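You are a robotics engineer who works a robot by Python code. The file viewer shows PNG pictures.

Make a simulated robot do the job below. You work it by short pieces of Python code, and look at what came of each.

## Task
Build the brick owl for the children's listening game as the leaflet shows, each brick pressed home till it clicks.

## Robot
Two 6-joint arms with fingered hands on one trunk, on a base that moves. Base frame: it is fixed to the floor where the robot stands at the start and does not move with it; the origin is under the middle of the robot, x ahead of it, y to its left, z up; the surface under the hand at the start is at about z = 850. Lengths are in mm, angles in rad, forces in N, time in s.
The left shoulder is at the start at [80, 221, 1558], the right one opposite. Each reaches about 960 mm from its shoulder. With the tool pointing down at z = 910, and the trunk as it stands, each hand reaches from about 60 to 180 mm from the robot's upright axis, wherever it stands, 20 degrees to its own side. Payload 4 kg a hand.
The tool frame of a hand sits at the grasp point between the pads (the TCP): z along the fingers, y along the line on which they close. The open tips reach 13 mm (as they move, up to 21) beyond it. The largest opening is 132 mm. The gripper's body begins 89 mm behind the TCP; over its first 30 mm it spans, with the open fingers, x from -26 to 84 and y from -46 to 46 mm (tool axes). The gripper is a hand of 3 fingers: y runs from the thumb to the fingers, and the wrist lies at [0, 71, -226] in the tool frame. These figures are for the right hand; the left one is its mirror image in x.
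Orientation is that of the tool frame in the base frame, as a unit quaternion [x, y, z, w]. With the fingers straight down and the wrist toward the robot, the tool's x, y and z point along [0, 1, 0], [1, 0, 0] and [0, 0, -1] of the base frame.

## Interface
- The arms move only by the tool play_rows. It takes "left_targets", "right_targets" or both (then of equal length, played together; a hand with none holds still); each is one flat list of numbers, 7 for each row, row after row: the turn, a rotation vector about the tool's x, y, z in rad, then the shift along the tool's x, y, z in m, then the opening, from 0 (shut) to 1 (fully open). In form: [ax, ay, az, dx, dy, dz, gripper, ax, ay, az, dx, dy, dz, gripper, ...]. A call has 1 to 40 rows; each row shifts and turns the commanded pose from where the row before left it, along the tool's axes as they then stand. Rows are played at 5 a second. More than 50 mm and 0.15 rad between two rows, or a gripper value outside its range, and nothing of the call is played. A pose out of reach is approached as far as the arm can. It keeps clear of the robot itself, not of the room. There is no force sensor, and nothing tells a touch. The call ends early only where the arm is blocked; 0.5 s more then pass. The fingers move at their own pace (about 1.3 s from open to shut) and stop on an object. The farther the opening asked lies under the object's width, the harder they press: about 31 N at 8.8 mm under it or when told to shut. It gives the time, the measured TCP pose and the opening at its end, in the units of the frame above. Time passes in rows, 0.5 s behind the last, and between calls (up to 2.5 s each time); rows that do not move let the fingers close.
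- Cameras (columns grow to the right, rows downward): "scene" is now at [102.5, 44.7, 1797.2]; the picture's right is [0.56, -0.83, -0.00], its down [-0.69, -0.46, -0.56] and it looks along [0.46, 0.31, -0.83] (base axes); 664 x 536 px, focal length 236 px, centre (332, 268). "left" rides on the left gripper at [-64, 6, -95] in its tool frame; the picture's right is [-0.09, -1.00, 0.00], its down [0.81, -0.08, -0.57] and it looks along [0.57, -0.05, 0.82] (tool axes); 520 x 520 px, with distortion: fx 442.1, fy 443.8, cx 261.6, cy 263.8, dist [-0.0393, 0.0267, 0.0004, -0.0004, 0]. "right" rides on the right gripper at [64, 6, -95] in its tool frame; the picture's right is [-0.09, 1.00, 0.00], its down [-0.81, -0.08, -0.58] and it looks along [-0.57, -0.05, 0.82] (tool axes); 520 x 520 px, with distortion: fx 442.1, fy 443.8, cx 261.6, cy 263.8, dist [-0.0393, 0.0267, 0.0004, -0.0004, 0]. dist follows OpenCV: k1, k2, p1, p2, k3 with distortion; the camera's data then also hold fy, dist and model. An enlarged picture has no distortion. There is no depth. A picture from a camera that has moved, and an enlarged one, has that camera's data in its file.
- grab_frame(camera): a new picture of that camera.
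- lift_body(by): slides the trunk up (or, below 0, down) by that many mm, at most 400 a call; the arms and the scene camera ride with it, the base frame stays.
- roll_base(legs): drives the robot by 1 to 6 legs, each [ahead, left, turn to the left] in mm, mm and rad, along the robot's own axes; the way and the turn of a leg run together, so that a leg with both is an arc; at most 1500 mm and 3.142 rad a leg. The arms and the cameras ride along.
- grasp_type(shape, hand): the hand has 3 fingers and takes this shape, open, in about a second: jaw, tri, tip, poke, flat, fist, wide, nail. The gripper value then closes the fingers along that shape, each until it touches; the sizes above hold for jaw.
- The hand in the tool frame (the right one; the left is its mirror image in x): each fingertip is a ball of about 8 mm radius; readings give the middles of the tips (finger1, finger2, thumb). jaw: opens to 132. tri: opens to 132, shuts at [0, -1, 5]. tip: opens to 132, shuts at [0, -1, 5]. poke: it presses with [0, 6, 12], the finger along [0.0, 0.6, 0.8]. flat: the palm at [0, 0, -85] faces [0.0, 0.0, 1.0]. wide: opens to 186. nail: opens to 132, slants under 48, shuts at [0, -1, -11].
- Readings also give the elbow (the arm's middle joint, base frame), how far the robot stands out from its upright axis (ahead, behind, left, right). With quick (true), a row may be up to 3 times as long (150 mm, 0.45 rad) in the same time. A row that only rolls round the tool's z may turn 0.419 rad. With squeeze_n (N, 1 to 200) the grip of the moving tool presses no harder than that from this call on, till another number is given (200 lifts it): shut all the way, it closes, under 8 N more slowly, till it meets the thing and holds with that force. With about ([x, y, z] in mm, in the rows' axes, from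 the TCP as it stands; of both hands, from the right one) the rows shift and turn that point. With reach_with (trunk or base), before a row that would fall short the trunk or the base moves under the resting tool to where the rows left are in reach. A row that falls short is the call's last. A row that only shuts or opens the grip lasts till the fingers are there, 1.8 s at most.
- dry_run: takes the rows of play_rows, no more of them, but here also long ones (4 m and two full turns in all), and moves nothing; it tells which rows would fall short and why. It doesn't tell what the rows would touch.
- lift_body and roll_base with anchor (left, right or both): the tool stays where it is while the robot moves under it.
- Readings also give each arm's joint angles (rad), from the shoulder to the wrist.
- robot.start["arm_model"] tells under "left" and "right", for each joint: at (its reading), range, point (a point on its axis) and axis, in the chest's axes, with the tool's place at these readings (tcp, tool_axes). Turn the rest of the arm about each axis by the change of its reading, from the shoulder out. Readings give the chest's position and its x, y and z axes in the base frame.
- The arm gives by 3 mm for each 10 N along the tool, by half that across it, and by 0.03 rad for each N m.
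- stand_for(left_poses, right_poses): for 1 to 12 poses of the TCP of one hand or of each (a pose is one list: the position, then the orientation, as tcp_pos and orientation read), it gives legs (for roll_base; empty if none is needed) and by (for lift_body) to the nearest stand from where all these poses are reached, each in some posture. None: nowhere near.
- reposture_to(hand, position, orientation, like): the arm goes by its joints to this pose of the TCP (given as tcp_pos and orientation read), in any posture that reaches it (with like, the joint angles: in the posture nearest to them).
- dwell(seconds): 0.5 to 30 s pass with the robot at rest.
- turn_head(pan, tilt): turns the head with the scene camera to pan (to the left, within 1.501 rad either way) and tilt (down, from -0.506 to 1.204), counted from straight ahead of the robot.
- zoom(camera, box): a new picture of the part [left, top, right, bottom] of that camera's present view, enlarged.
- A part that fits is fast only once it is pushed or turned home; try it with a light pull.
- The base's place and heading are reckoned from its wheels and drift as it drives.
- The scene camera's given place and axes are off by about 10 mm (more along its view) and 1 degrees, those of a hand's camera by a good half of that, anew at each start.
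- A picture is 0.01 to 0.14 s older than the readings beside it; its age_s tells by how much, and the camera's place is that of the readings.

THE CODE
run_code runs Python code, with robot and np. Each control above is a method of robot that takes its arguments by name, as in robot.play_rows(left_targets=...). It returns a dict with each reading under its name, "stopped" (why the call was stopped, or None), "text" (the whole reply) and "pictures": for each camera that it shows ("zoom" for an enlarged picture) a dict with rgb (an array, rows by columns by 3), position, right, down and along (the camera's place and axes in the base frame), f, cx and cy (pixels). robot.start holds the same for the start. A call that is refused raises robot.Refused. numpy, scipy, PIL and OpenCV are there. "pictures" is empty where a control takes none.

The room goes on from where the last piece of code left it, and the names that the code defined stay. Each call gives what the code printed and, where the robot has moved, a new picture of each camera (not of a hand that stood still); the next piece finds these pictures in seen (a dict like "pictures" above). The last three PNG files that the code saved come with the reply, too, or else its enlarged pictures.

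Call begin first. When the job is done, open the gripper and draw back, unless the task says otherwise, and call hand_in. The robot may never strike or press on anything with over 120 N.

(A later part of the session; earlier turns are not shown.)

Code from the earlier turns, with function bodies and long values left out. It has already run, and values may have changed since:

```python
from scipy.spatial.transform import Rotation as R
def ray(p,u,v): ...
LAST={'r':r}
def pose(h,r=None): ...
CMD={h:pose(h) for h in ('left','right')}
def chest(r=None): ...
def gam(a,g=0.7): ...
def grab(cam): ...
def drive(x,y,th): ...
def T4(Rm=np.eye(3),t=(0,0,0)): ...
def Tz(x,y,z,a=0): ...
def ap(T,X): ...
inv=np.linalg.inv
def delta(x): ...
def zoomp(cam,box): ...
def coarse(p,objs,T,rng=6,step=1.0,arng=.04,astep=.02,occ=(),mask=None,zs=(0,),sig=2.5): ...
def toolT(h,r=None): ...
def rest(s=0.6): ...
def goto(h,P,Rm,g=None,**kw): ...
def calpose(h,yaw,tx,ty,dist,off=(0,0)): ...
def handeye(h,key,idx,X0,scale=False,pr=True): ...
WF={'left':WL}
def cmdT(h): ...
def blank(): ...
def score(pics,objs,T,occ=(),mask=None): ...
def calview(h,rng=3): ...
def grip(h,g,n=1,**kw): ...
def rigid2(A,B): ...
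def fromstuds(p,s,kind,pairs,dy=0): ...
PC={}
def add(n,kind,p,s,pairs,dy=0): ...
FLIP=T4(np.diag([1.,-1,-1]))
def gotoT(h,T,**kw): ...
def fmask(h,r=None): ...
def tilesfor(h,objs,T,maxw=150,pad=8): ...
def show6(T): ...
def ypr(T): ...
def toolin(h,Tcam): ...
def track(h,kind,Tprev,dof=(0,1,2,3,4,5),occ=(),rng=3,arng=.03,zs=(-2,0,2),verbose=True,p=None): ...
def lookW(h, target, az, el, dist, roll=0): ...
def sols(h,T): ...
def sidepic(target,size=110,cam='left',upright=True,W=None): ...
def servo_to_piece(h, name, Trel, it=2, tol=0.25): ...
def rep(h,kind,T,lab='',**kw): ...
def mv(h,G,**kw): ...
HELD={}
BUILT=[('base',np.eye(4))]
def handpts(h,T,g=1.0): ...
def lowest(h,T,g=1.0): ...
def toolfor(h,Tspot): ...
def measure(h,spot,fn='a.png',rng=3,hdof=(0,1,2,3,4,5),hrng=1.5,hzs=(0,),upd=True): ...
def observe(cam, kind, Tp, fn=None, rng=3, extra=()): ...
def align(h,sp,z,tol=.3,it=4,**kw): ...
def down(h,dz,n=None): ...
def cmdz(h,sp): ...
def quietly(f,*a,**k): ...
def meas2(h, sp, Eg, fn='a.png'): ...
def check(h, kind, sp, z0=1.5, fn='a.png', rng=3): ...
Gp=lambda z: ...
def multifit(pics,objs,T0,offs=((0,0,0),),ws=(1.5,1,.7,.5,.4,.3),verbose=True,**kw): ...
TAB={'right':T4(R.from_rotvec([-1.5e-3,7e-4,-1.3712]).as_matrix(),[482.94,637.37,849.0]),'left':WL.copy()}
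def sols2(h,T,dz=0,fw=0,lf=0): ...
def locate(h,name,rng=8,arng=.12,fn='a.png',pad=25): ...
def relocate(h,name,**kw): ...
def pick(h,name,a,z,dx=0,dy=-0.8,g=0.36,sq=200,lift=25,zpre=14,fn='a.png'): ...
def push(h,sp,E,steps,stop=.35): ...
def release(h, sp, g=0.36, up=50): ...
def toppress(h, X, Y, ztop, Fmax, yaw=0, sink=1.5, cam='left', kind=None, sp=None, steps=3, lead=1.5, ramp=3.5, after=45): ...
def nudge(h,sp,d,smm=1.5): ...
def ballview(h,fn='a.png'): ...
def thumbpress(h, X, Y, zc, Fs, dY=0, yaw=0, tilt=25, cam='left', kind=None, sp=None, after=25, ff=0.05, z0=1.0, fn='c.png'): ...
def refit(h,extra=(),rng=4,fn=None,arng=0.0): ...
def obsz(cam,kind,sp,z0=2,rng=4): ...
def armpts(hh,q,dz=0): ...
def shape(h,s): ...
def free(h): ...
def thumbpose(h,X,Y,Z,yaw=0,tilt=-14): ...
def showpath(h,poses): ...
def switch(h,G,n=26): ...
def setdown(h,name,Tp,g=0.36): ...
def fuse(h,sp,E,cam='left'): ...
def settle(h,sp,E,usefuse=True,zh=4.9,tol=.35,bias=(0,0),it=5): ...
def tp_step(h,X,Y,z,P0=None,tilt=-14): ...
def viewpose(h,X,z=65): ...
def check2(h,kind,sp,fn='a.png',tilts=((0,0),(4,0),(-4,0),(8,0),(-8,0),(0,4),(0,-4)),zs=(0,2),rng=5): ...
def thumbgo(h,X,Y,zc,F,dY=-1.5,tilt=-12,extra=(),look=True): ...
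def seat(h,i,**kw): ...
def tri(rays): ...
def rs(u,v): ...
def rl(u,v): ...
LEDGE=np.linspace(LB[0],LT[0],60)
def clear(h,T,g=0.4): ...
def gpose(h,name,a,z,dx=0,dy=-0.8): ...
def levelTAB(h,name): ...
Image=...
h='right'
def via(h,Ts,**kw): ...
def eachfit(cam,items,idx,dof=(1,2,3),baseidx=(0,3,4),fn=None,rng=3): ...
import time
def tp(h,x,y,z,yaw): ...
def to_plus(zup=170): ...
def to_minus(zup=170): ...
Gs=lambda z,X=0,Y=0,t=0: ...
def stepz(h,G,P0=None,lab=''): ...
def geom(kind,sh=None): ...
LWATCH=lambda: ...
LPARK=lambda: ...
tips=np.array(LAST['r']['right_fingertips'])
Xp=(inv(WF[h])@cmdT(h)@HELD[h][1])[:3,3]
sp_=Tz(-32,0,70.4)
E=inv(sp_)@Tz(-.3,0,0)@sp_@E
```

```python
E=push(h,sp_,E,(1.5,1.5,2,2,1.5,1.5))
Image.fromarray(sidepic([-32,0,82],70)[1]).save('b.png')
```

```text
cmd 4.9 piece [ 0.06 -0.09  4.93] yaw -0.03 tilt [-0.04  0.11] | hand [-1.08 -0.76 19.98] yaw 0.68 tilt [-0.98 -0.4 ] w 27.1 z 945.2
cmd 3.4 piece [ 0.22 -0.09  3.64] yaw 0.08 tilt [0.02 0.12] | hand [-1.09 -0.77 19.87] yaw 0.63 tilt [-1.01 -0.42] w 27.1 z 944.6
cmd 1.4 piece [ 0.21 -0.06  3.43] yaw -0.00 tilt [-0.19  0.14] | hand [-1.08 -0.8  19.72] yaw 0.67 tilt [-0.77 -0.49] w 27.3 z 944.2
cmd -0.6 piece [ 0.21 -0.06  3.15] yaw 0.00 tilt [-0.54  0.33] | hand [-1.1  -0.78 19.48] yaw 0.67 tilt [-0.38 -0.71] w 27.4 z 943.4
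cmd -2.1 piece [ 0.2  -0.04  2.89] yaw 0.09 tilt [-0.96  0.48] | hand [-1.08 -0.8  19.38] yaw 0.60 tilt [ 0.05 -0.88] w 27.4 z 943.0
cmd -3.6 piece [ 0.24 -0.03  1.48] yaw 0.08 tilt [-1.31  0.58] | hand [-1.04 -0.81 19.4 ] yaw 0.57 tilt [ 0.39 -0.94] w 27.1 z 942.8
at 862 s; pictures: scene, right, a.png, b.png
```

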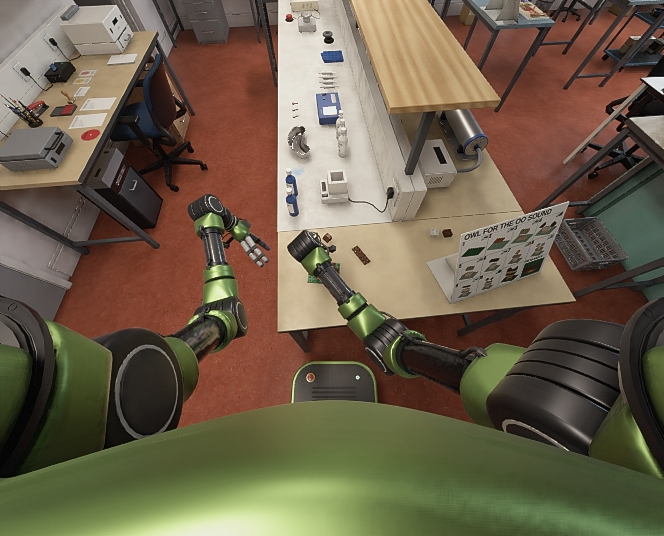

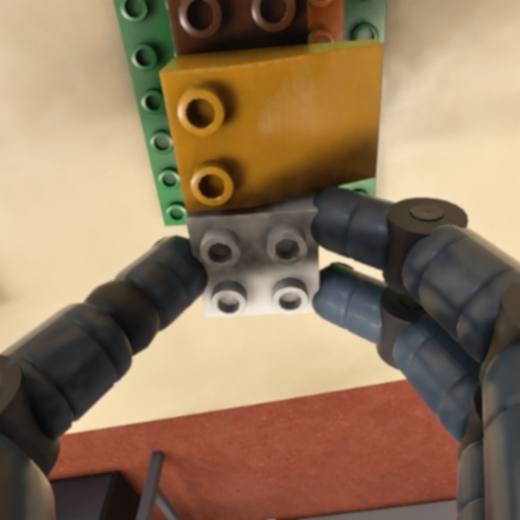

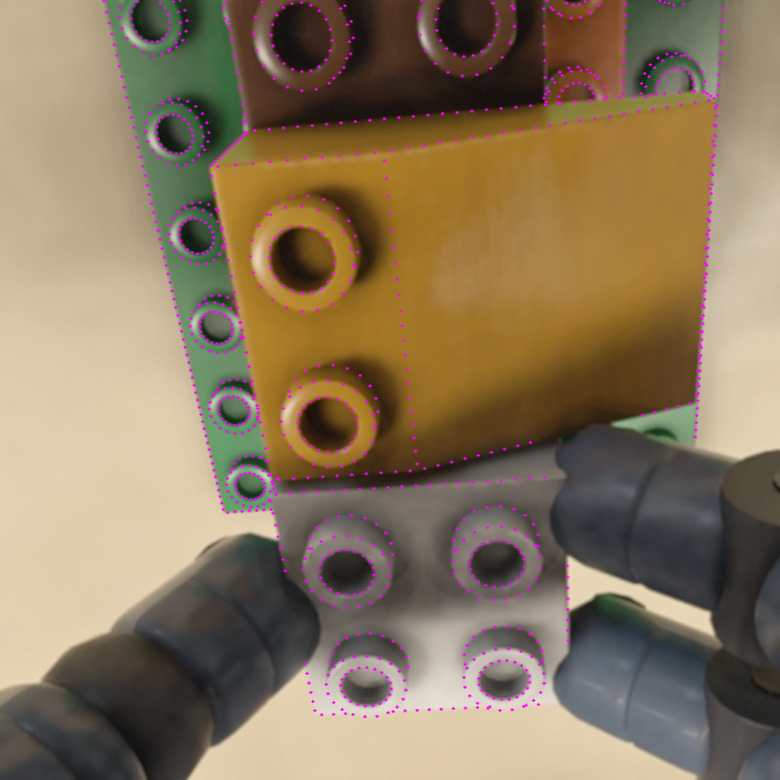

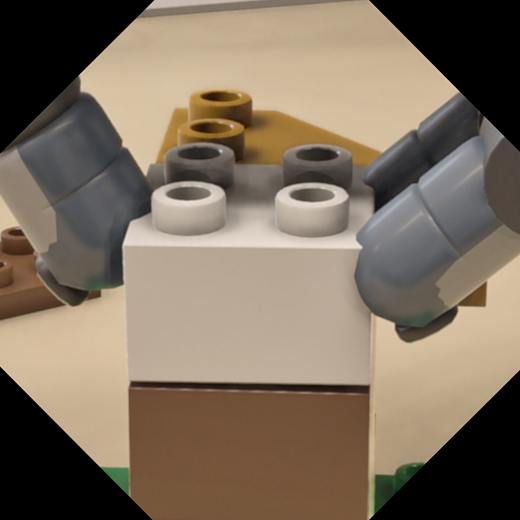

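```python
for dz in (1.5,1.5):
    down(h,dz); E=meas2(h,sp_,E,fn=None)
    if E[2,3]<.3: break
im1=sidepic([-32,0,78],60)[1]
release(h,sp_,g=0.36,up=35); rest(.5); HELD.pop(h,None)
E=check2(h,'white',sp_,fn='a.png',tilts=((0,0),(2,0),(-2,0),(0,2),(0,-2)),zs=(0,1))
E=check2('left','white',sp_,fn=None,tilts=((0,0),(2,0),(-2,0)),zs=(0,1))
Image.fromarray(np.hstack([im1,sidepic([-32,0,78],60)[1]])).save('b.png')
```

```text
cmd -5.1 piece [ 0.15 -0.01  0.32] yaw 0.01 tilt [-0.99  0.07] | hand [-1.03 -0.62 19.36] yaw 0.65 tilt [ 0.08 -0.48] w 27.6 z 940.9
cmd -6.6 piece [ 0.05  0.04 -0.08] yaw 0.02 tilt [-0.2  -0.19] | hand [-1.01 -0.43 19.25] yaw 0.66 tilt [-0.62 -0.31] w 28.0 z 940.6
  fit base n 941 of 1871 inl 0.59 med 0.090 {}
  frame moved [0.2  0.17 0.03] yaw 0.04 tilt [-0.03 -0.04] | from table [-3.99 11.9  -1.9 ] yaw -3.98 tilt [0.06 0.09]
  fit white n 279 of 300 inl 0.87 med 0.041 {}
 SEAT white [ 0.02 -0.    0.11] yaw 0.00 tilt [-0.   -0.07] corner gaps (-x-y,-x+y,+x-y,+x+y) [0.09 0.13 0.09 0.13]
  fit base n 2743 of 2807 inl 0.40 med 0.170 {}
  frame moved [-0.19 -0.11  0.22] yaw -0.08 tilt [-0.12 -0.02] | from table [-3.21  8.15 -1.06] yaw -4.27 tilt [0.2  0.05]
  fit white n 322 of 343 inl 0.72 med 0.057 {}
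 SEAT white [ 0.   -0.02  0.01] yaw -0.00 tilt [-0.67 -0.13] corner gaps (-x-y,-x+y,+x-y,+x+y) [-0.21 -0.14  0.15  0.23]
at 868 s; pictures: scene, right, a.png, b.png
```

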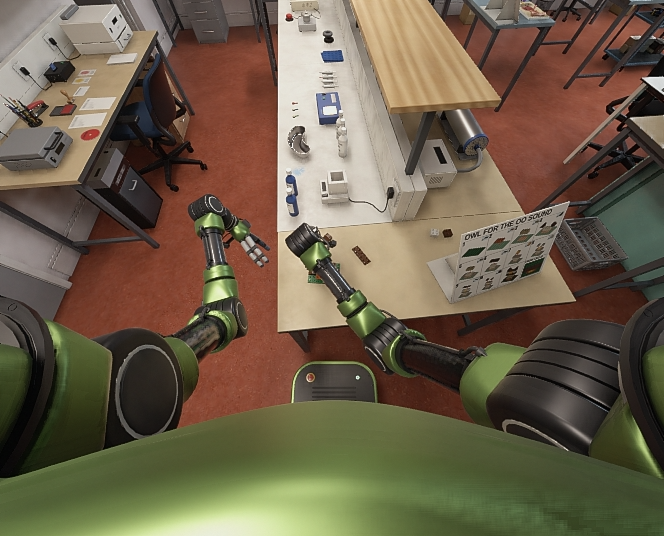

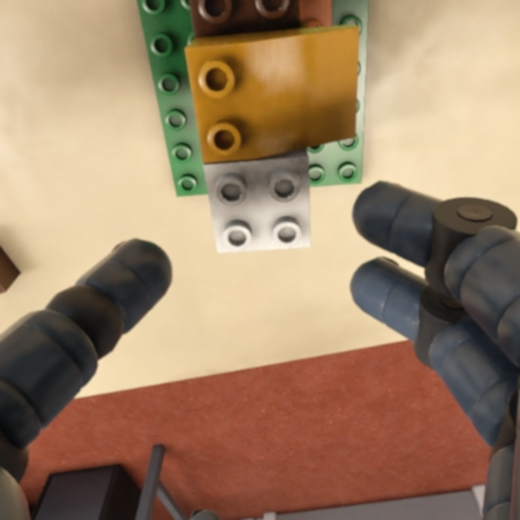

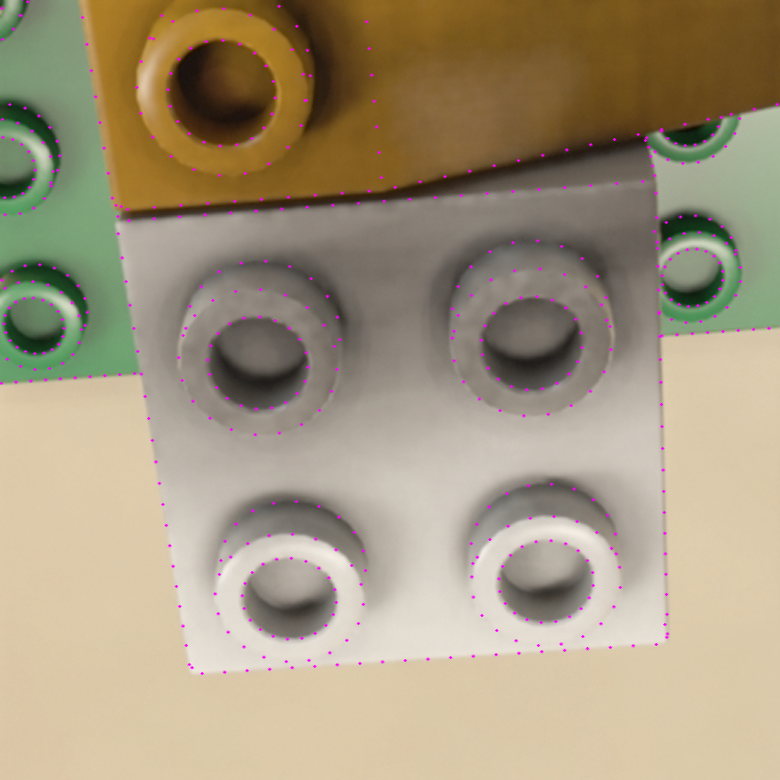

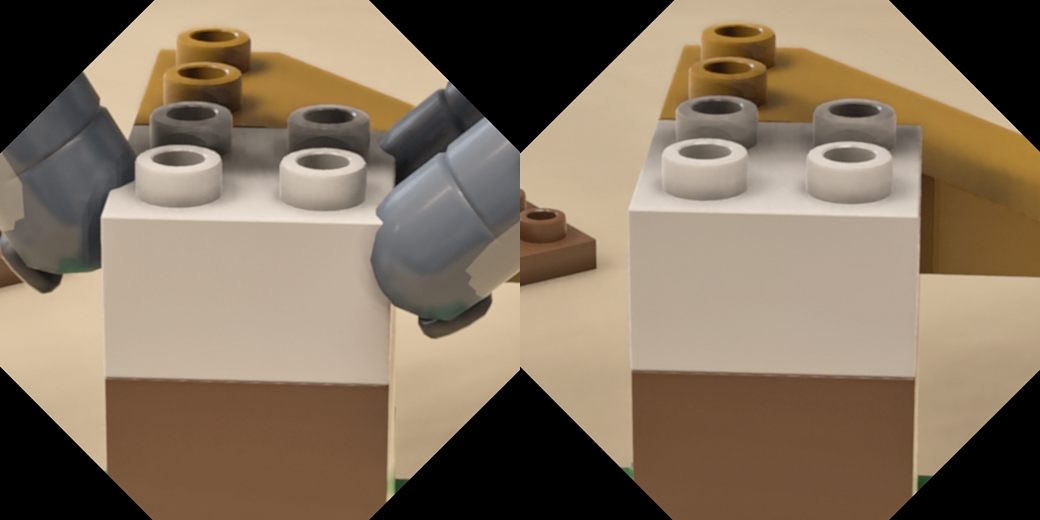

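```python
BUILT.append(('white',sp_))
mv(h,T4(t=(0,0,45))@cmdT(h),smm=12)
via(h,[tp(h,140,-30,165,-4)])
print(LEDGE[[0,-1]]); r=LAST['r']; print(r['stands out'],r['chest position'],r['robot x, y, heading'],r['trunk travel left (down, up)'])
ps=zoomp('scene',[370,150,600,336]); Image.fromarray(gam(ps['rgb'],.85)).resize((1162,938),Image.LANCZOS).save('a.png')
ps2=zoomp('scene',[250,270,540,420]); Image.fromarray(gam(ps2['rgb'],.6)).resize((ps2['rgb'].shape[1]*3//2,ps2['rgb'].shape[0]*3//2),Image.LANCZOS).save('b.png'); print(ps['rgb'].shape,ps2['rgb'].shape)
```

```text
right t 870.7 pos [ 477.7  492.9 1018.3] dpos [-3.4 -1.4  3.8] drot [-0.004 -0.001  0.005] w 47.5 q [-0.36, -0.024, 0.0, 2.068, -0.283, -1.4, -2.752] 
[[ 486.37586338 -121.6869071     1.0497424 ]
 [ 434.44089785   17.68244698  262.60211935]]
[633.0, 290.0, 438.0, 312.0] [-10.4, 495.3, 1498.2] [-13.2, 495.7, 0.209] [-751.0, 89.0]
(536, 664, 3) (536, 664, 3)
at 871 s; pictures: scene, right, a.png, b.png
```

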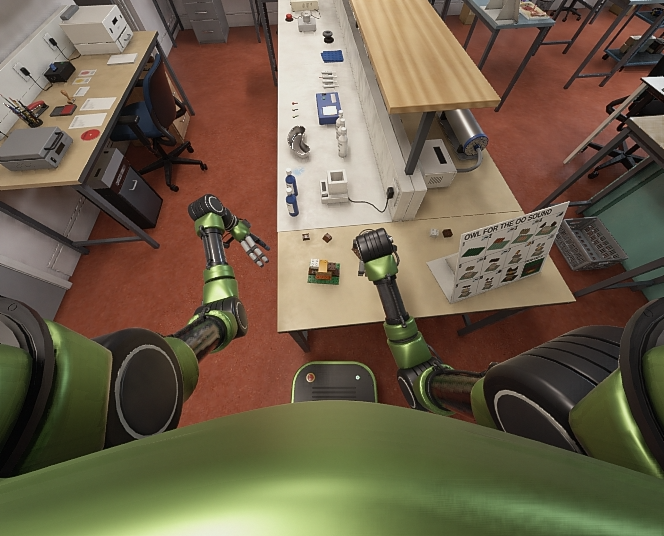

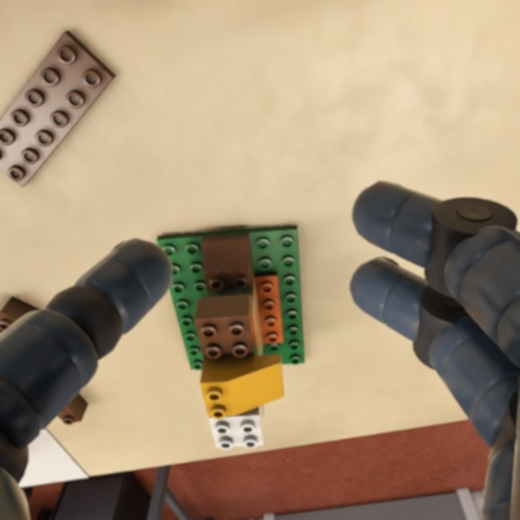

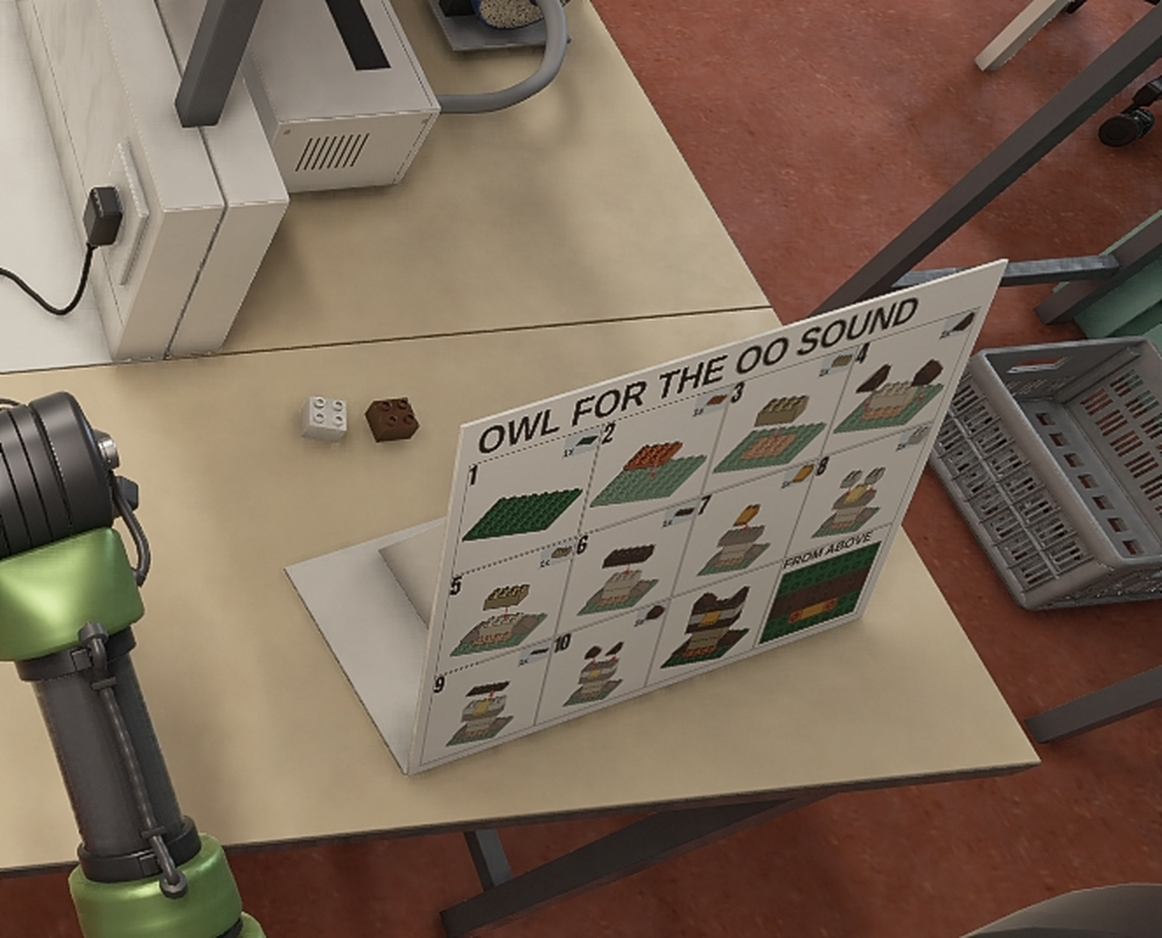

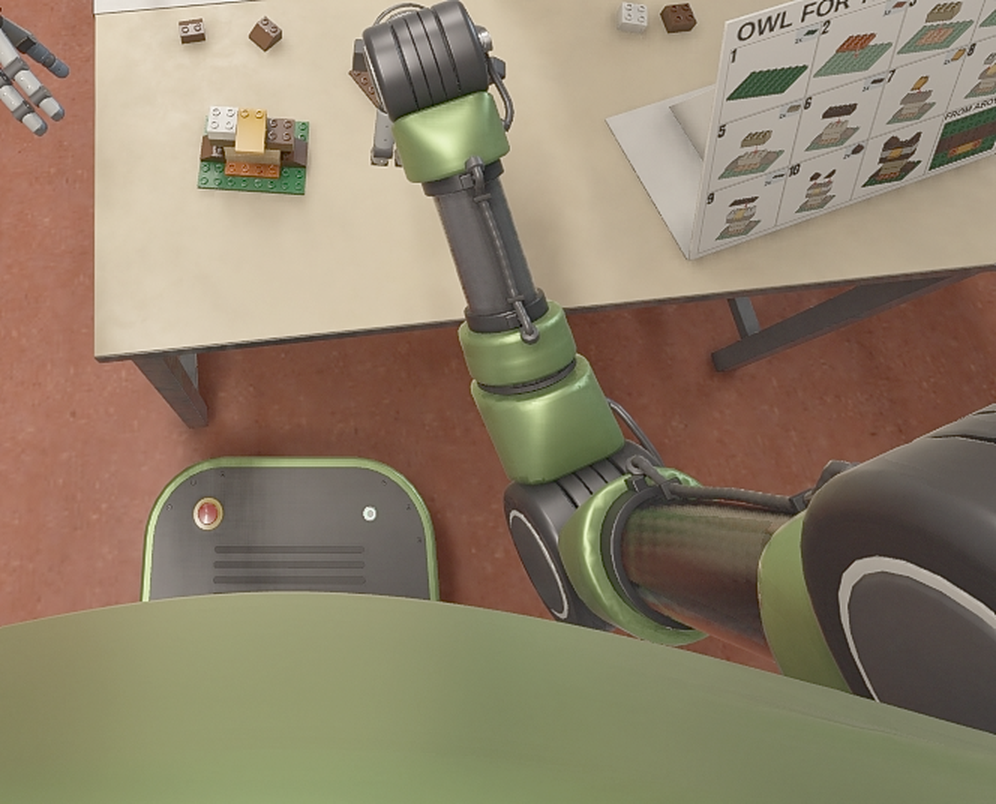

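```python
r=LAST['r']; off=np.array(r['right_tcp_pos'])-CMD[h][0]
TW=T4(t=off)@TAB[h]   # table frame in the reported base frame
def rayT(p,u,v): 
    d=ray(p,u,v); Ti=inv(TW); return ap(Ti,np.array(p['position'],float)[None])[0],Ti[:3,:3]@d
def atz(p,u,v,z): o,d=rayT(p,u,v); return o+d*(z-o[2])/d[2]
def aty(p,u,v,y): o,d=rayT(p,u,v); return o+d*(y-o[1])/d[1]
s=1.75
print('w2',atz(ps,325/s,410/s,21),'spare',atz(ps,390/s,410/s,21))
print('leaf bl',atz(ps,410/s,773/s,0),'br',atz(ps,862/s,618/s,0),'tl',atz(ps,463/s,423/s,263),'tr',atz(ps,1007/s,261/s,263),'foot',atz(ps,286/s,570/s,0))
a=atz(ps,116/s,358/s,0); b=atz(ps,217/s,351/s,0); print('panel',a,b,aty(ps,160/s,210/s,a[1]),aty(ps,288/s,200/s,b[1]))
H=aty(ps,160/s,210/s,a[1])[2]; print('post',atz(ps,182/s,125/s,H),atz(ps,218/s,125/s,H))
sc=grab('scene'); 
for y in (280,330,380): print('shelf',aty(sc,388,112,y),aty(sc,500,103,y))
print('table fl',atz(ps2,96/1.5,358/1.5,0),'fr',atz(ps,1040/s,763/s,0))
print('leg',atz(ps2,200/1.5,425/1.5,-850),'other',atz(ps2,720/1.5,365/1.5,-850),'base front',[atz(ps2,u/1.5,v/1.5,-850+250).round() for u,v in ((290,458),(143,560),(437,560))])
c,A=chest(); print('chest',ap(inv(TW),c[None]),np.degrees(np.arctan2(*(inv(TW)[:3,:3]@A)[[1,0],0])))
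print(armpts(h,r['right_joint angles']).round())
```

```text
w2 [484.10540437 207.1231405   21.        ] spare [540.6729887  207.54097092  21.        ]
leaf bl [ 496.64112843 -115.17358741    0.        ] br [8.93209230e+02 1.92967191e+01 1.13686838e-13] tl [441.94850933  23.20863656 263.        ] tr [837.37597212 157.27797346 263.        ] foot [432.29634407  60.09656948   0.        ]
panel [314.89841894 278.78660739   0.        ] [408.36732658 287.47554449   0.        ] [307.27003175 278.78660739 182.76320605] [407.22201496 287.47554449 185.24919572]
post [336.71319508 371.54997026 182.76320605] [365.94873558 371.75868125 182.76320605]
shelf [191.50463929 280.         481.68996512] [488.28578693 280.         506.16923658]
shelf [202.46372277 330.         453.20597511] [520.78722308 330.         479.46211516]
shelf [213.42280624 380.         424.72198509] [553.28865923 380.         452.75499373]
table fl [-1.58475281e+02 -2.29917968e+02  1.13686838e-13] fr [ 981.35890351 -103.4873599     0.        ]
leg [-127.16308514 -187.51769561 -850.        ] other [ 950.45570212  -60.29185338 -850.        ] base front [array([  53., -272., -600.]), array([-184., -427., -600.]), array([ 290., -423., -600.])]
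chest [[  41.75668833 -508.40788644  644.60976419]] 90.51240127306163
[[ 263. -436.  649.]
 [ 252. -408.  273.]
 [ 211. -301.  289.]
 [ 136. -108.  396.]
 [ 139.  -63.  342.]
 [ 142.  -37.  170.]]
at 871 s; pictures: none, as the robot has not moved
```

```python
bl,br,tl,tr=np.array([490,-119,0.]),np.array([887,16,0.]),np.array([437,20,265.]),np.array([833,154,265.])
uu,vv=np.meshgrid(np.linspace(0,1,41),np.linspace(0,1,25)); uu=uu.ravel()[:,None]; vv=vv.ravel()[:,None]
LEAF=(bl*(1-uu)+br*uu)*(1-vv)+(tl*(1-uu)+tr*uu)*vv
PANEL=np.array([[x,y,z] for x in np.linspace(305,410,11) for y in (278,300,330) for z in np.linspace(0,187,15)]+[[350,372,z] for z in range(180,460,20)])
SHELF=np.array([[x,y,z] for x in np.linspace(190,530,20) for y in (300,330) for z in (425,470)])
def armcaps(hh,q,sh=(0,0,0)):
    P=armpts(hh,q)+np.array(sh); out=[];rr=[]
    for (A_,B_,r0) in ((P[0],P[1],62),(P[1],P[2],58),(P[2],P[3],50),(P[3],P[4],50)):
        for s in np.linspace(0,1,12): out.append(A_+(B_-A_)*s); rr.append(r0)
    out.append(P[3]); rr.append(66)
    return np.array(out),np.array(rr)
def clr(hh,G,q,sh=(0,0,0),g=.36):
    X1,r1=armcaps(hh,q,sh); X2,r2=handpts(hh,inv(TAB[hh])@G,g); X=np.vstack([X1,X2[:-1]]); rr=np.r_[r1,r2[:-1]]
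    return [round(float((np.linalg.norm(X[:,None]-O[None],axis=2).min(1)-rr).min())) for O in (LEAF,PANEL,SHELF)]
def rot(tx=0,ty=0): return T4(R.from_rotvec(np.radians([tx,ty,0])).as_matrix())
PC['w2']=('white',Tz(483,203,0,np.radians(-11)))
res=[]; t0=time.time()
for fw,lf in ((0,0),(50,0),(50,-60),(100,-110)):
  for dz in (0,-60,-120,-180):
    for a in (0,90):
      for tx,ty in ((0,0),(0,12),(0,-12),(10,0),(-10,0)):
        G=gpose(h,'w2',a,20)@rot(tx,ty); s=sols2(h,G,dz,fw,lf)
        if s and s[0][1]>.08:
            res.append((clr(h,G,s[0][0],(-lf,fw,dz)),fw,lf,dz,a,tx,ty,s[0]))
res.sort(key=lambda x:-min(x[0]))
for x in res[:25]: print(x)
print(time.time()-t0,len(res))
```

```text
([-4, 48, 149], 50, 0, 0, 0, -10, 0, ([0.38, 0.77, 0.0, 0.45, 0.13, -0.71, 2.89], 0.12))
([-7, 42, 130], 50, 0, -60, 90, -10, 0, ([0.42, 0.89, 0.0, 0.42, 0.51, -1.45, 1.25], 0.38))
([-22, 69, 216], 50, 0, -120, 0, 10, 0, ([0.4, 0.39, 0.0, 1.39, 0.19, -0.92, 2.89], 0.11))
([-28, 69, 217], 50, 0, -60, 0, 10, 0, ([0.4, 0.39, 0.0, 1.21, 0.23, -0.76, 2.84], 0.16))
([-29, 69, 218], 0, 0, -120, 0, 10, 0, ([0.37, 0.53, 0.0, 1.16, 0.17, -0.84, 2.92], 0.09))
([-31, 57, 179], 50, 0, -60, 0, 0, 0, ([0.39, 0.51, 0.0, 1.07, 0.15, -0.9, 2.9], 0.1))
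([-34, 69, 220], 50, 0, 0, 0, 10, 0, ([0.4, 0.42, 0.0, 0.98, 0.29, -0.57, 2.76], 0.24))
([-34, 42, 135], 50, 0, -180, 90, -10, 0, ([0.42, 0.78, 0.0, 0.97, 0.53, -1.84, 1.48], 0.17))
([-35, 57, 175], 50, 0, 0, 0, 0, 0, ([0.39, 0.56, 0.0, 0.82, 0.19, -0.69, 2.85], 0.15))
([-35, 60, 167], 50, 0, -120, 90, 10, 0, ([0.53, 1.02, 0.0, 0.26, 0.81, -1.63, 1.13], 0.22))
([-35, 42, 133], 100, -110, 0, 90, -10, 0, ([0.27, 0.51, 0.0, 0.92, 0.52, -1.48, 1.44], 0.52))
([-36, 69, 216], 0, 0, -60, 0, 10, 0, ([0.37, 0.55, 0.0, 0.96, 0.21, -0.65, 2.86], 0.14))
([-36, 55, 147], 50, -60, -60, 90, 0, 0, ([0.39, 0.78, 0.0, 0.59, 0.68, -1.54, 1.3], 0.46))
([-36, 42, 131], 50, -60, -60, 90, -10, 0, ([0.33, 0.73, 0.0, 0.72, 0.52, -1.53, 1.4], 0.48))
([-38, 55, 146], 100, -110, 0, 90, 0, 0, ([0.34, 0.54, 0.0, 0.84, 0.69, -1.52, 1.34], 0.49))
([-39, 57, 177], 0, 0, -60, 0, 0, 0, ([0.36, 0.7, 0.0, 0.75, 0.15, -0.76, 2.91], 0.09))
([-41, 42, 130], 50, 0, -120, 90, -10, 0, ([0.42, 0.79, 0.0, 0.79, 0.51, -1.68, 1.38], 0.33))
([-41, 60, 167], 100, -110, -60, 90, 10, 0, ([0.41, 0.53, 0.0, 1.0, 0.86, -1.7, 1.4], 0.31))
([-42, 77, 184], 50, 0, 0, 0, 0, -12, ([0.47, 0.62, 0.0, 0.7, 0.51, -0.72, 2.66], 0.34))
([-42, 55, 144], 50, 0, -120, 90, 0, 0, ([0.48, 0.85, 0.0, 0.65, 0.67, -1.69, 1.31], 0.32))
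([-42, 55, 147], 50, -60, -120, 90, 0, 0, ([0.39, 0.72, 0.0, 0.88, 0.69, -1.72, 1.45], 0.29))
([-42, 60, 167], 100, -110, 0, 90, 10, 0, ([0.41, 0.6, 0.0, 0.7, 0.85, -1.55, 1.23], 0.46))
([-43, 69, 219], 0, 0, 0, 0, 10, 0, ([0.37, 0.63, 0.0, 0.63, 0.32, -0.42, 2.74], 0.26))
([-43, 64, 175], 0, 0, -180, 90, 0, 12, ([0.46, 0.82, 0.0, 0.86, 0.73, -1.67, 1.31], 0.34))
([-43, 64, 179], 50, 0, -180, 90, 0, 12, ([0.5, 0.65, 0.0, 1.16, 0.74, -1.79, 1.37], 0.22))
58.25332474708557 58
at 871 s; pictures: none, as the robot has not moved
```

```python
from scipy.spatial import cKDTree
KD=[cKDTree(O) for O in (LEAF,PANEL,SHELF)]
L1,L2=376.9,344.2; AX=np.array([0,-.643,.766]); AX/=np.linalg.norm(AX); EY=np.cross(AX,[1,0,0])
def quickik(hh,Gt,cx,cy,cz,hd):
    # Gt: tool in table frame; chest at (cx,cy,cz), heading hd (90 deg = +Y)
    f=np.array([np.cos(hd),np.sin(hd),0]); l=np.array([-f[1],f[0],0]); S=np.array([cx,cy,cz])+74*f+(221 if hh=='left' else -221)*l
    Wc=ap(Gt,np.array([[0,71,-226.]]))[0]; d=Wc-S; D=np.linalg.norm(d)
    if D>L1+L2-12: return None
    u=d/D; dn=np.array([0,0,-1.]); dn-=u*(dn@u); dn/=np.linalg.norm(dn)
    x=(L1**2-L2**2+D**2)/(2*D); Eb=S+u*x+dn*np.sqrt(L1**2-x**2); fa=(Wc-Eb)/L2
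    up=np.array([0,0,1.]); up-=fa*(up@fa); up/=np.linalg.norm(up); M=Eb+fa*112-up*37*-0-up*0
    ft=Gt[:3,:3].T@fa; bend=np.arccos(ft@AX); roll=np.arctan2(ft[0],ft@EY)
    return S,Eb,Wc,bend,roll,D
def quickclr(hh,Gt,S,Eb,Wc,g=.36):
    s=np.linspace(0,1,12)[:,None]; X2,r2=handpts(hh,Gt,g)
    X=np.vstack([S+(Eb-S)*s,Eb+(Wc-Eb)*s,Wc[None],X2[:-1]]); rr=np.r_[[62]*12,[58]*5,[50]*7,66,r2[:-1]]
    return [round(float((k.query(X)[0]-rr).min())) for k in KD]
c0=ap(inv(TAB[h]),chest()[0][None])[0]; print(c0)
o=quickik(h,inv(TAB[h])@cmdT(h),*c0,np.radians(90.5)); print(o,LAST['r']['right_joint angles'])
res=[]
for hh in ('right','left'):
  for cx in (range(-160,141,50) if hh=='right' else range(140,491,50)):
    for cy in ((-508,-470) if cx<140 else (-508,-460,-410)):
      for dz in (60,0,-60,-120,-180):
        for a in (0,-90):
          for tx in (0,-7):
            for ty in ((0,12,-12) if a==0 else (0,)):
              Gt=inv(TAB['right'])@gpose('right','w2',a,20)@rot(tx,ty); o=quickik(hh,Gt,cx,cy,c0[2]+dz,np.radians(90.5))
              if o and o[3]<1.92 and abs(o[4])<2.85: res.append((quickclr(hh,Gt,*o[:3]),hh,cx,cy,dz,a,tx,ty,round(o[3],2),round(o[4],2),round(o[5])))
res.sort(key=lambda x:-min(x[0]))
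for hh in ('right','left'):
  for a in (0,-90):
    for x in [x for x in res if x[1]==hh and x[5]==a][:9]: print(x)
    print()
```

```text
[  42.4115832  -512.04923403  648.44638215]
(array([ 262.75740457, -436.12348737,  648.44638215]), array([ 250.1653921 , -403.06379608,  273.21031241]), array([ 135.04729036, -100.82704757,  391.        ]), np.float64(1.2806761322661953), np.float64(-2.7168230152870727), np.float64(441.60187442720326)) [-0.36, -0.024, 0.0, 2.068, -0.283, -1.4, -2.752]
([33, 40, 177], 'right', -160, -470, -180, 0, 0, 12, np.float64(0.85), np.float64(2.61), 686)
([39, 31, 154], 'right', -160, -470, -180, 0, -7, 12, np.float64(0.85), np.float64(2.65), 708)
([31, 31, 154], 'right', -110, -470, -120, 0, -7, 12, np.float64(0.78), np.float64(2.74), 705)
([33, 31, 154], 'right', -110, -470, -180, 0, -7, 12, np.float64(0.98), np.float64(2.74), 683)
([30, 40, 177], 'right', -160, -470, -120, 0, 0, 12, np.float64(0.64), np.float64(2.56), 708)
([30, 40, 177], 'right', -110, -470, -180, 0, 0, 12, np.float64(0.93), np.float64(2.71), 661)
([28, 31, 154], 'right', -60, -470, -180, 0, -7, 12, np.float64(1.06), np.float64(2.82), 661)
([26, 40, 177], 'right', -60, -470, -180, 0, 0, 12, np.float64(0.99), np.float64(2.8), 638)
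([25, 40, 177], 'right', -110, -470, -120, 0, 0, 12, np.float64(0.76), np.float64(2.69), 684)

([28, 32, 128], 'right', -60, -470, -180, -90, -7, 0, np.float64(1.39), np.float64(-1.74), 701)
([49, 19, 132], 'right', -60, -470, -180, -90, 0, 0, np.float64(1.4), np.float64(-1.69), 697)
([36, 19, 132], 'right', -10, -470, -120, -90, 0, 0, np.float64(1.35), np.float64(-1.55), 703)
([38, 19, 132], 'right', -10, -470, -180, -90, 0, 0, np.float64(1.5), np.float64(-1.68), 681)
([21, 19, 132], 'right', 40, -470, -120, -90, 0, 0, np.float64(1.45), np.float64(-1.54), 690)
([25, 19, 132], 'right', 40, -470, -180, -90, 0, 0, np.float64(1.59), np.float64(-1.65), 668)
([18, 32, 128], 'right', -10, -470, -120, -90, -7, 0, np.float64(1.33), np.float64(-1.62), 704)
([18, 19, 132], 'right', 40, -508, -180, -90, 0, 0, np.float64(1.48), np.float64(-1.55), 703)
([18, 19, 132], 'right', 90, -470, -60, -90, 0, 0, np.float64(1.36), np.float64(-1.35), 708)

([46, 40, 177], 'left', 190, -410, -180, 0, 0, 12, np.float64(0.82), np.float64(2.37), 699)
([40, 40, 177], 'left', 240, -410, -120, 0, 0, 12, np.float64(0.76), np.float64(2.43), 690)
([44, 40, 177], 'left', 240, -410, -180, 0, 0, 12, np.float64(0.94), np.float64(2.49), 667)
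([41, 40, 177], 'left', 290, -410, -180, 0, 0, 12, np.float64(1.01), np.float64(2.58), 638)
([38, 40, 177], 'left', 340, -410, -180, 0, 0, 12, np.float64(1.06), np.float64(2.67), 612)
([36, 40, 177], 'left', 240, -460, -180, 0, 0, 12, np.float64(0.77), np.float64(2.51), 704)
([36, 40, 177], 'left', 290, -410, -120, 0, 0, 12, np.float64(0.84), np.float64(2.55), 662)
([34, 40, 177], 'left', 390, -410, -180, 0, 0, 12, np.float64(1.1), np.float64(2.76), 589)
([33, 40, 177], 'left', 290, -460, -180, 0, 0, 12, np.float64(0.88), np.float64(2.62), 677)

([55, 32, 128], 'left', 290, -410, -180, -90, -7, 0, np.float64(1.32), np.float64(-1.89), 697)
([45, 32, 128], 'left', 340, -410, -120, -90, -7, 0, np.float64(1.29), np.float64(-1.79), 694)
([47, 32, 128], 'left', 340, -410, -180, -90, -7, 0, np.float64(1.44), np.float64(-1.89), 672)
([38, 32, 128], 'left', 390, -410, -60, -90, -7, 0, np.float64(1.23), np.float64(-1.66), 699)
([34, 32, 128], 'left', 390, -410, -120, -90, -7, 0, np.float64(1.4), np.float64(-1.78), 672)
([40, 32, 128], 'left', 390, -410, -180, -90, -7, 0, np.float64(1.54), np.float64(-1.87), 650)
([29, 32, 128], 'left', 440, -410, -180, -90, -7, 0, np.float64(1.62), np.float64(-1.83), 630)
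([28, 32, 128], 'left', 390, -460, -180, -90, -7, 0, np.float64(1.43), np.float64(-1.76), 692)
([24, 32, 128], 'left', 490, -410, 0, -90, -7, 0, np.float64(1.23), np.float64(-1.47), 698)
at 871 s; pictures: none, as the robot has not moved
```

```python
res=[]
for cx in (-110,-85,-60,-35):
  for cy in (-485,-470):
    for dz in (-120,-150,-180):
      for tx in (0,-5):
        for ty in (12,15):
          Gt=inv(TAB['right'])@gpose('right','w2',0,19)@rot(tx,ty); o=quickik('right',Gt,cx,cy,c0[2]+dz,np.radians(90.5))
          if o and o[3]<1.92 and abs(o[4])<2.85: res.append((quickclr('right',Gt,*o[:3]),cx,cy,dz,tx,ty,round(o[3],2),round(float(o[4]),2),round(o[5]),o[1].round().tolist()))
res.sort(key=lambda x:-min(x[0]))
for x in res[:14]: print(x)
dz,fw,lf=-150,42,127
print('w2',sols2(h,gpose(h,'w2',0,19)@rot(0,15),dz,fw,lf))
for nm,G in (('sw-',tp(h,200,-60,90,-82)),('sw+',tp(h,200,-60,90,90)),('park',tp(h,200,0,110,40)),('owl',WF[h]@Tz(32,0,135)@FLIP),('s1',gpose(h,'s1',0,15)),('s2',gpose(h,'s2',180,15)),('p26',gpose(h,'p26',0,5))):
    print(nm,[sols2(h,G,d,fw,lf) for d in (0,dz)])
print('left',[sols2('left',lookW('left',[0,0,70],3,20,345,-45),d,fw,lf) for d in (0,dz)])
```

```text
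([37, 36, 178], -110, -485, -180, 0, 15, np.float64(0.88), 2.74, 671, [247.0, -158.0, 223.0])
([37, 36, 178], -110, -470, -150, 0, 15, np.float64(0.83), 2.72, 670, [244.0, -157.0, 238.0])
([40, 36, 178], -110, -470, -180, 0, 15, np.float64(0.91), 2.72, 658, [244.0, -156.0, 209.0])
([38, 36, 178], -85, -470, -180, 0, 15, np.float64(0.95), 2.77, 647, [255.0, -160.0, 198.0])
([36, 36, 178], -60, -470, -180, 0, 15, np.float64(0.97), 2.81, 637, [267.0, -165.0, 189.0])
([35, 36, 178], -110, -485, -150, 0, 15, np.float64(0.79), 2.73, 682, [247.0, -158.0, 253.0])
([35, 36, 178], -110, -470, -120, 0, 15, np.float64(0.74), 2.72, 682, [244.0, -155.0, 269.0])
([35, 36, 178], -85, -485, -180, 0, 15, np.float64(0.91), 2.78, 660, [258.0, -163.0, 211.0])
([35, 36, 178], -85, -470, -150, 0, 15, np.float64(0.87), 2.77, 659, [255.0, -162.0, 226.0])
([34, 36, 178], -60, -485, -180, 0, 15, np.float64(0.94), 2.83, 650, [270.0, -168.0, 201.0])
([33, 36, 178], -110, -485, -120, 0, 15, np.float64(0.69), 2.73, 694, [249.0, -155.0, 286.0])
([33, 33, 161], -110, -470, -180, -5, 12, np.float64(0.97), 2.73, 677, [256.0, -138.0, 234.0])
([33, 36, 178], -85, -485, -150, 0, 15, np.float64(0.83), 2.78, 671, [258.0, -164.0, 240.0])
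([33, 36, 178], -60, -470, -150, 0, 15, np.float64(0.89), 2.82, 649, [266.0, -168.0, 216.0])
w2 [([0.48, 0.67, 0.0, 1.04, -0.01, -0.97, 2.77], 0.24)]
sw- [[([-0.01, -0.15, 0.0, 1.95, -0.7, -1.67, -1.82], 0.33)], []]
sw+ [[([0.39, -0.05, 0.0, 1.86, 0.71, -2.0, 1.43], 0.01)], []]
park [[([0.32, -0.05, 0.0, 1.92, 0.58, -1.47, 2.19], 0.54)], [([0.32, 0.12, 0.0, 2.2, 0.6, -1.85, 2.44], 0.16)]]
owl [[([-0.31, -0.05, 0.0, 1.98, -0.26, -1.29, -2.76], 0.24)], [([-0.31, 0.15, 0.0, 2.25, -0.25, -1.73, -2.88], 0.13)]]
s1 [[], [([-0.24, 0.69, 0.0, 1.0, 0.7, -1.63, 1.69], 0.37)]]
s2 [[([-0.14, 0.43, 0.0, 1.0, 0.49, -0.89, 2.33], 0.67)], [([-0.14, 0.42, 0.0, 1.46, 0.39, -1.3, 2.54], 0.46)]]
p26 [[([-0.09, 0.19, 0.0, 1.32, -0.65, -1.21, -1.93], 0.79)], [([-0.09, 0.22, 0.0, 1.73, -0.6, -1.57, -2.18], 0.44)]]
left [[([0.07, 0.2, 0.0, 1.62, 0.4, -1.67, -2.59], 0.34)], []]
at 871 s; pictures: none, as the robot has not moved
```

```python
to_plus()
via('left',[LPARK()])
via(h,[tp(h,170,-20,175,80)]); rest(.5)
old={k:(TAB[k].copy(),WF[k].copy()) for k in TAB}; oldcmd={k:cmdT(k) for k in TAB}
r=LAST['r']; offs={k:T4(pose(k)[1],pose(k)[0])@inv(cmdT(k)) for k in TAB}
x,y,th=r['robot x, y, heading']; c,s_=np.cos(th),np.sin(th)
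r=drive(x+35*c-140*s_,y+35*s_+140*c,th)
for k in TAB: TAB[k]=offs[k]@TAB[k]; WF[k]=offs[k]@WF[k]
print(r['text'][:300]); print(ypr(inv(TAB[h])@cmdT(h)))
rest(.5)
W0=WF[h].copy(); refit(h,rng=9,arng=.03,fn='a.png')
```

```text
right t 874.0 pos [460.9 427.7 943.1] dpos [-2.7 -1.7  3.5] drot [ 0.    -0.005  0.003] w 47.5 q [-0.34, 0.005, 0.0, 1.812, -0.726, -1.888, -1.573] 
right t 879.8 pos [458.8 428.4 943.3] dpos [-4.8 -1.   3.7] drot [-0.005  0.001  0.003] w 47.5 q [0.031, -0.028, 0.0, 1.847, 0.71, -1.775, 1.712] 
right t 881.0 pos [ 460.2  428.2 1022.9] dpos [-3.4 -1.3  3.3] drot [-0.006 -0.003  0.003] w 47.5 q [0.03, 0.026, 0.0, 2.026, 0.757, -1.95, 1.874] 
left t 882.1 pos [ 400.3  937.4 1032.7] dpos [ 1.5 -1.6  1.3] drot [-0.001 -0.003 -0.002] w 130.5 q [0.532, 0.375, 0.0, 1.494, 0.443, -1.838, -2.873] 
right t 883.3 pos [ 492.7  465.8 1026.4] dpos [-4.2 -1.   1.9] drot [ 0.004 -0.001 -0.001] w 47.5 q [-0.047, 0.101, 0.0, 1.95, 0.696, -1.796, 2.053] 
[-9.6, 620.8, 0.212] stopped in leg 1: the robot was blocked (the scanner: something stands in the base's way); the commanded pose is now the measured one [402.6, 1063.9, 1031.7] [499.4, 594.5, 1027.0] [-6.3, 622.9, 1498.1]
time_s: 889.7
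left_tcp_pos: [402.6, 1063.9, 1031.7]
left_orientation: [0.832, -0.373, 0.062, 0.406]
left_gripper_width: 130.5
left_shape: jaw
left_fingertips: [[-11.9, 74.4, 4.5], [11.5, 73.3, 5.2], [-1.0, -75.2, 3.9]]
left_joint angles: [0.532, 0.375, 0.0, 1.496, 0.44, -1.84, -2.873]
left_elbow: [1
[ 45.19  10.62 174.24] yaw 80.23 tilt [0.47 0.03]
  fit base n 2790 of 3002 inl 0.48 med 0.127 {}
  frame moved [ 0.64 -0.13 -0.51] yaw 0.23 tilt [-0.42 -0.09] | from table [-3.36 11.73 -2.41] yaw -3.75 tilt [-0.37  0.03]
at 890 s; pictures: scene, right, left, a.png
```

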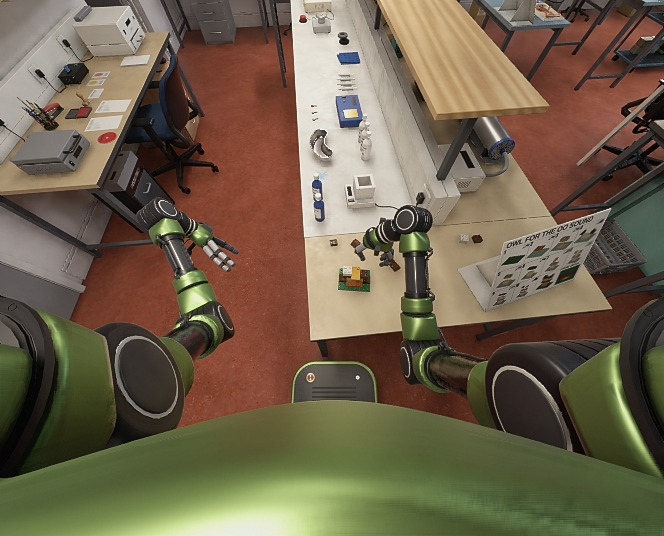

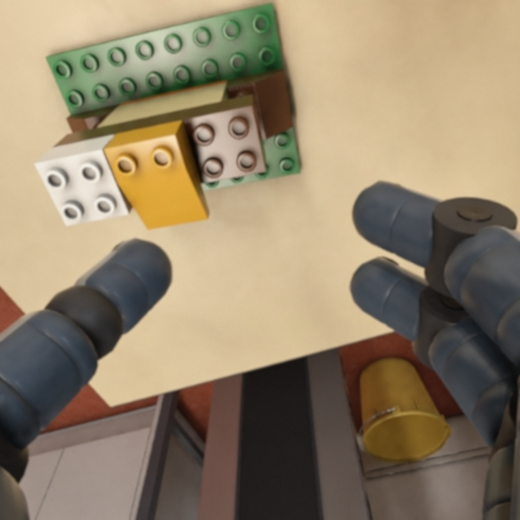

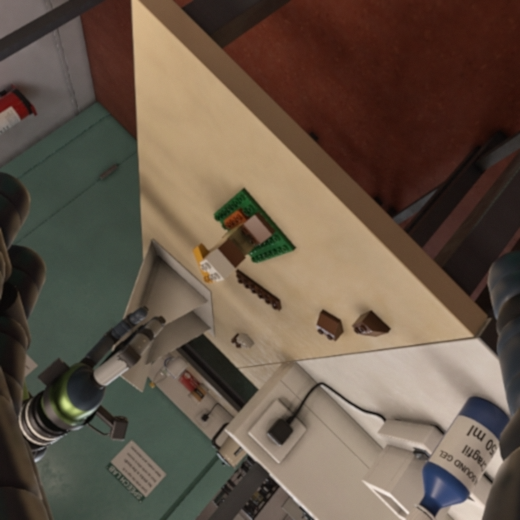

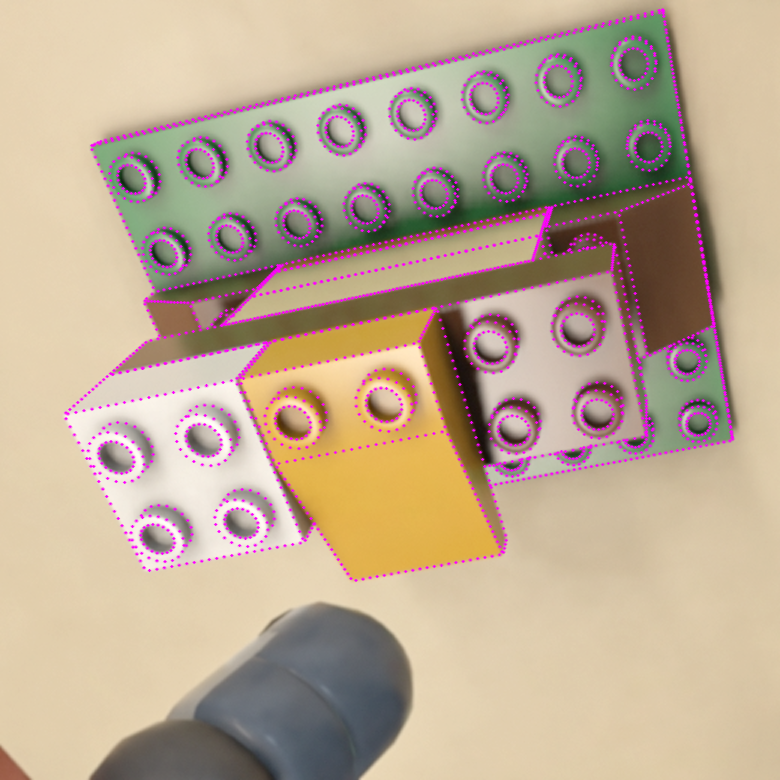

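```python
print(sols(h,tp(h,200,0,270,40)))
via(h,[tp(h,200,0,190,45),tp(h,200,20,270,40)]); rest(.5)
def liftbody(by):
    r0=LAST['r']; z0=r0['chest position'][2]; p0={k:pose(k)[0] for k in TAB}
    r=robot.lift_body(by=by); LAST['r']=r; r=rest(.5); dz=r['chest position'][2]-z0
    for k in TAB: CMD[k]=(CMD[k][0]+[0,0,dz],CMD[k][1]); print(k,(pose(k)[0]-p0[k]).round(1))
    print('dz',dz,r['stopped'],r['stands out'])
liftbody(-170)
c0=ap(inv(TAB[h]),chest()[0][None])[0]; print(c0)
GL=FLIP@rot(0,12)@FLIP
PATH=[tp(h,200,20,100,40),tp(h,300,140,90,15),TAB[h]@Tz(420,195,70,np.radians(-8))@GL@FLIP,gpose(h,'w2',0,58,dx=-10),gpose(h,'w2',0,19,dx=-1)]
from scipy.spatial.transform import Slerp
def interp(A,B,s): return T4(Slerp([0,1],R.from_matrix([A[:3,:3],B[:3,:3]]))(s).as_matrix(),A[:3,3]*(1-s)+B[:3,3]*s)
for A,B in zip(PATH[:-1],PATH[1:]):
    for s in (0.33,.66,1):
        Gt=inv(TAB[h])@interp(A,B,s); o=quickik(h,Gt,*c0,np.radians(90.7)); print(Gt[:3,3].round(),quickclr(h,Gt,*o[:3]),round(o[3],2),round(o[4],2))
print(sols(h,PATH[-1]),sols(h,PATH[-2]))
```

```text
[([0.31, 0.15, 0.0, 2.2, 0.6, -1.87, 2.47], 0.14)]
right t 892.3 pos [ 538.2  442.7 1123.5] dpos [-0.9 -1.7  1. ] drot [ 0.001  0.001 -0.   ] w 47.5 q [0.304, 0.19, 0.0, 2.155, 0.599, -1.859, 2.475] 
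right [  -0.7   -0.3 -171. ]
left [  -0.4    0.8 -169.1]
dz -170.29999999999995 None [589.0, 290.0, 542.0, 389.0]
[ -81.10283833 -480.73221477  474.97801729]
[233.  60.  97.] [112, 166, 252] 1.67 2.46
[266.  99.  93.] [87, 130, 220] 1.57 2.52
[300. 140.  90.] [73, 75, 187] 1.46 2.59
[340. 158.  83.] [66, 54, 176] 1.36 2.64
[379. 176.  77.] [64, 35, 163] 1.25 2.71
[420. 195.  70.] [62, 17, 150] 1.13 2.81
[438. 198.  66.] [49, 24, 149] 1.1 2.8
[455. 201.  62.] [38, 28, 149] 1.07 2.79
[473. 204.  58.] [27, 33, 148] 1.03 2.79
[476. 204.  45.] [25, 35, 158] 1.0 2.78
[479. 203.  32.] [25, 37, 167] 0.96 2.77
[482. 202.  19.] [27, 39, 177] 0.92 2.77
[([0.49, 0.7, 0.0, 1.05, 0.04, -1.03, 2.77], 0.23)] [([0.48, 0.71, 0.0, 1.15, 0.02, -1.14, 2.79], 0.21)]
at 896 s; pictures: scene, right, left
```

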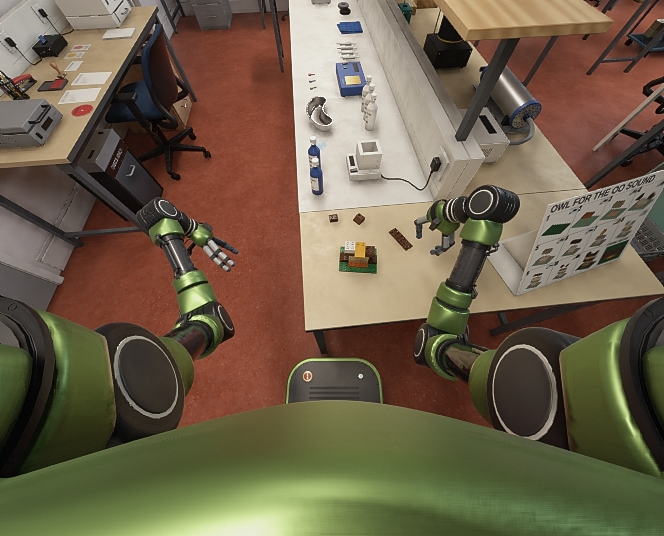

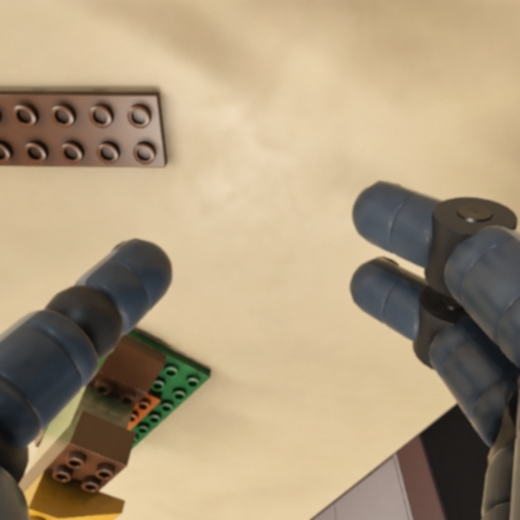

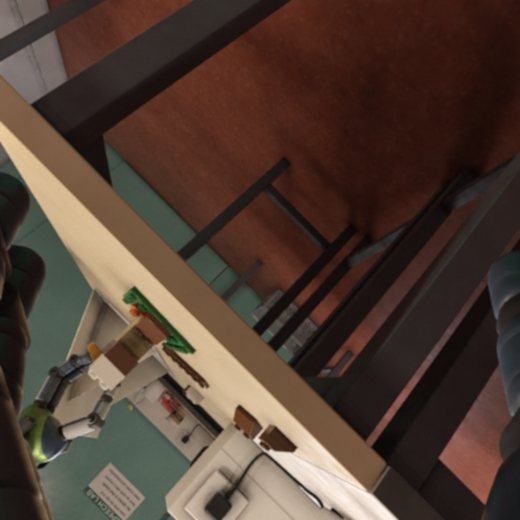

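```python
PATH=[tp(h,200,20,100,40),tp(h,300,125,90,15),TAB[h]@Tz(410,172,72,np.radians(-8))@GL@FLIP,TAB[h]@Tz(450,192,64,np.radians(-11))@GL@FLIP]
for A in PATH[1:]:
    Gt=inv(TAB[h])@A; o=quickik(h,Gt,*c0,np.radians(90.7)); print(Gt[:3,3].round(),quickclr(h,Gt,*o[:3]))
via(h,PATH[1:3]); mv(h,PATH[3],smm=10); rest(.5)
ps=zoomp('scene',[440,140,620,285]); Image.fromarray(gam(ps['rgb'],.8)).resize((996,804),Image.LANCZOS).save('a.png')
Image.fromarray(sidepic([420,100,200],420)[1]).resize((780,780)).save('b.png')
```

```text
[300. 125.  90.] [68, 90, 201]
[410. 172.  72.] [59, 39, 167]
[450. 192.  64.] [40, 36, 153]
right t 898.3 pos [727.  267.9 924.5] dpos [-2.6 -1.   0.4] drot [ 0.     0.    -0.002] w 47.5 q [0.417, 0.545, 0.0, 1.494, 0.017, -1.314, 2.805]
at 900 s; pictures: scene, right, a.png, b.png
```

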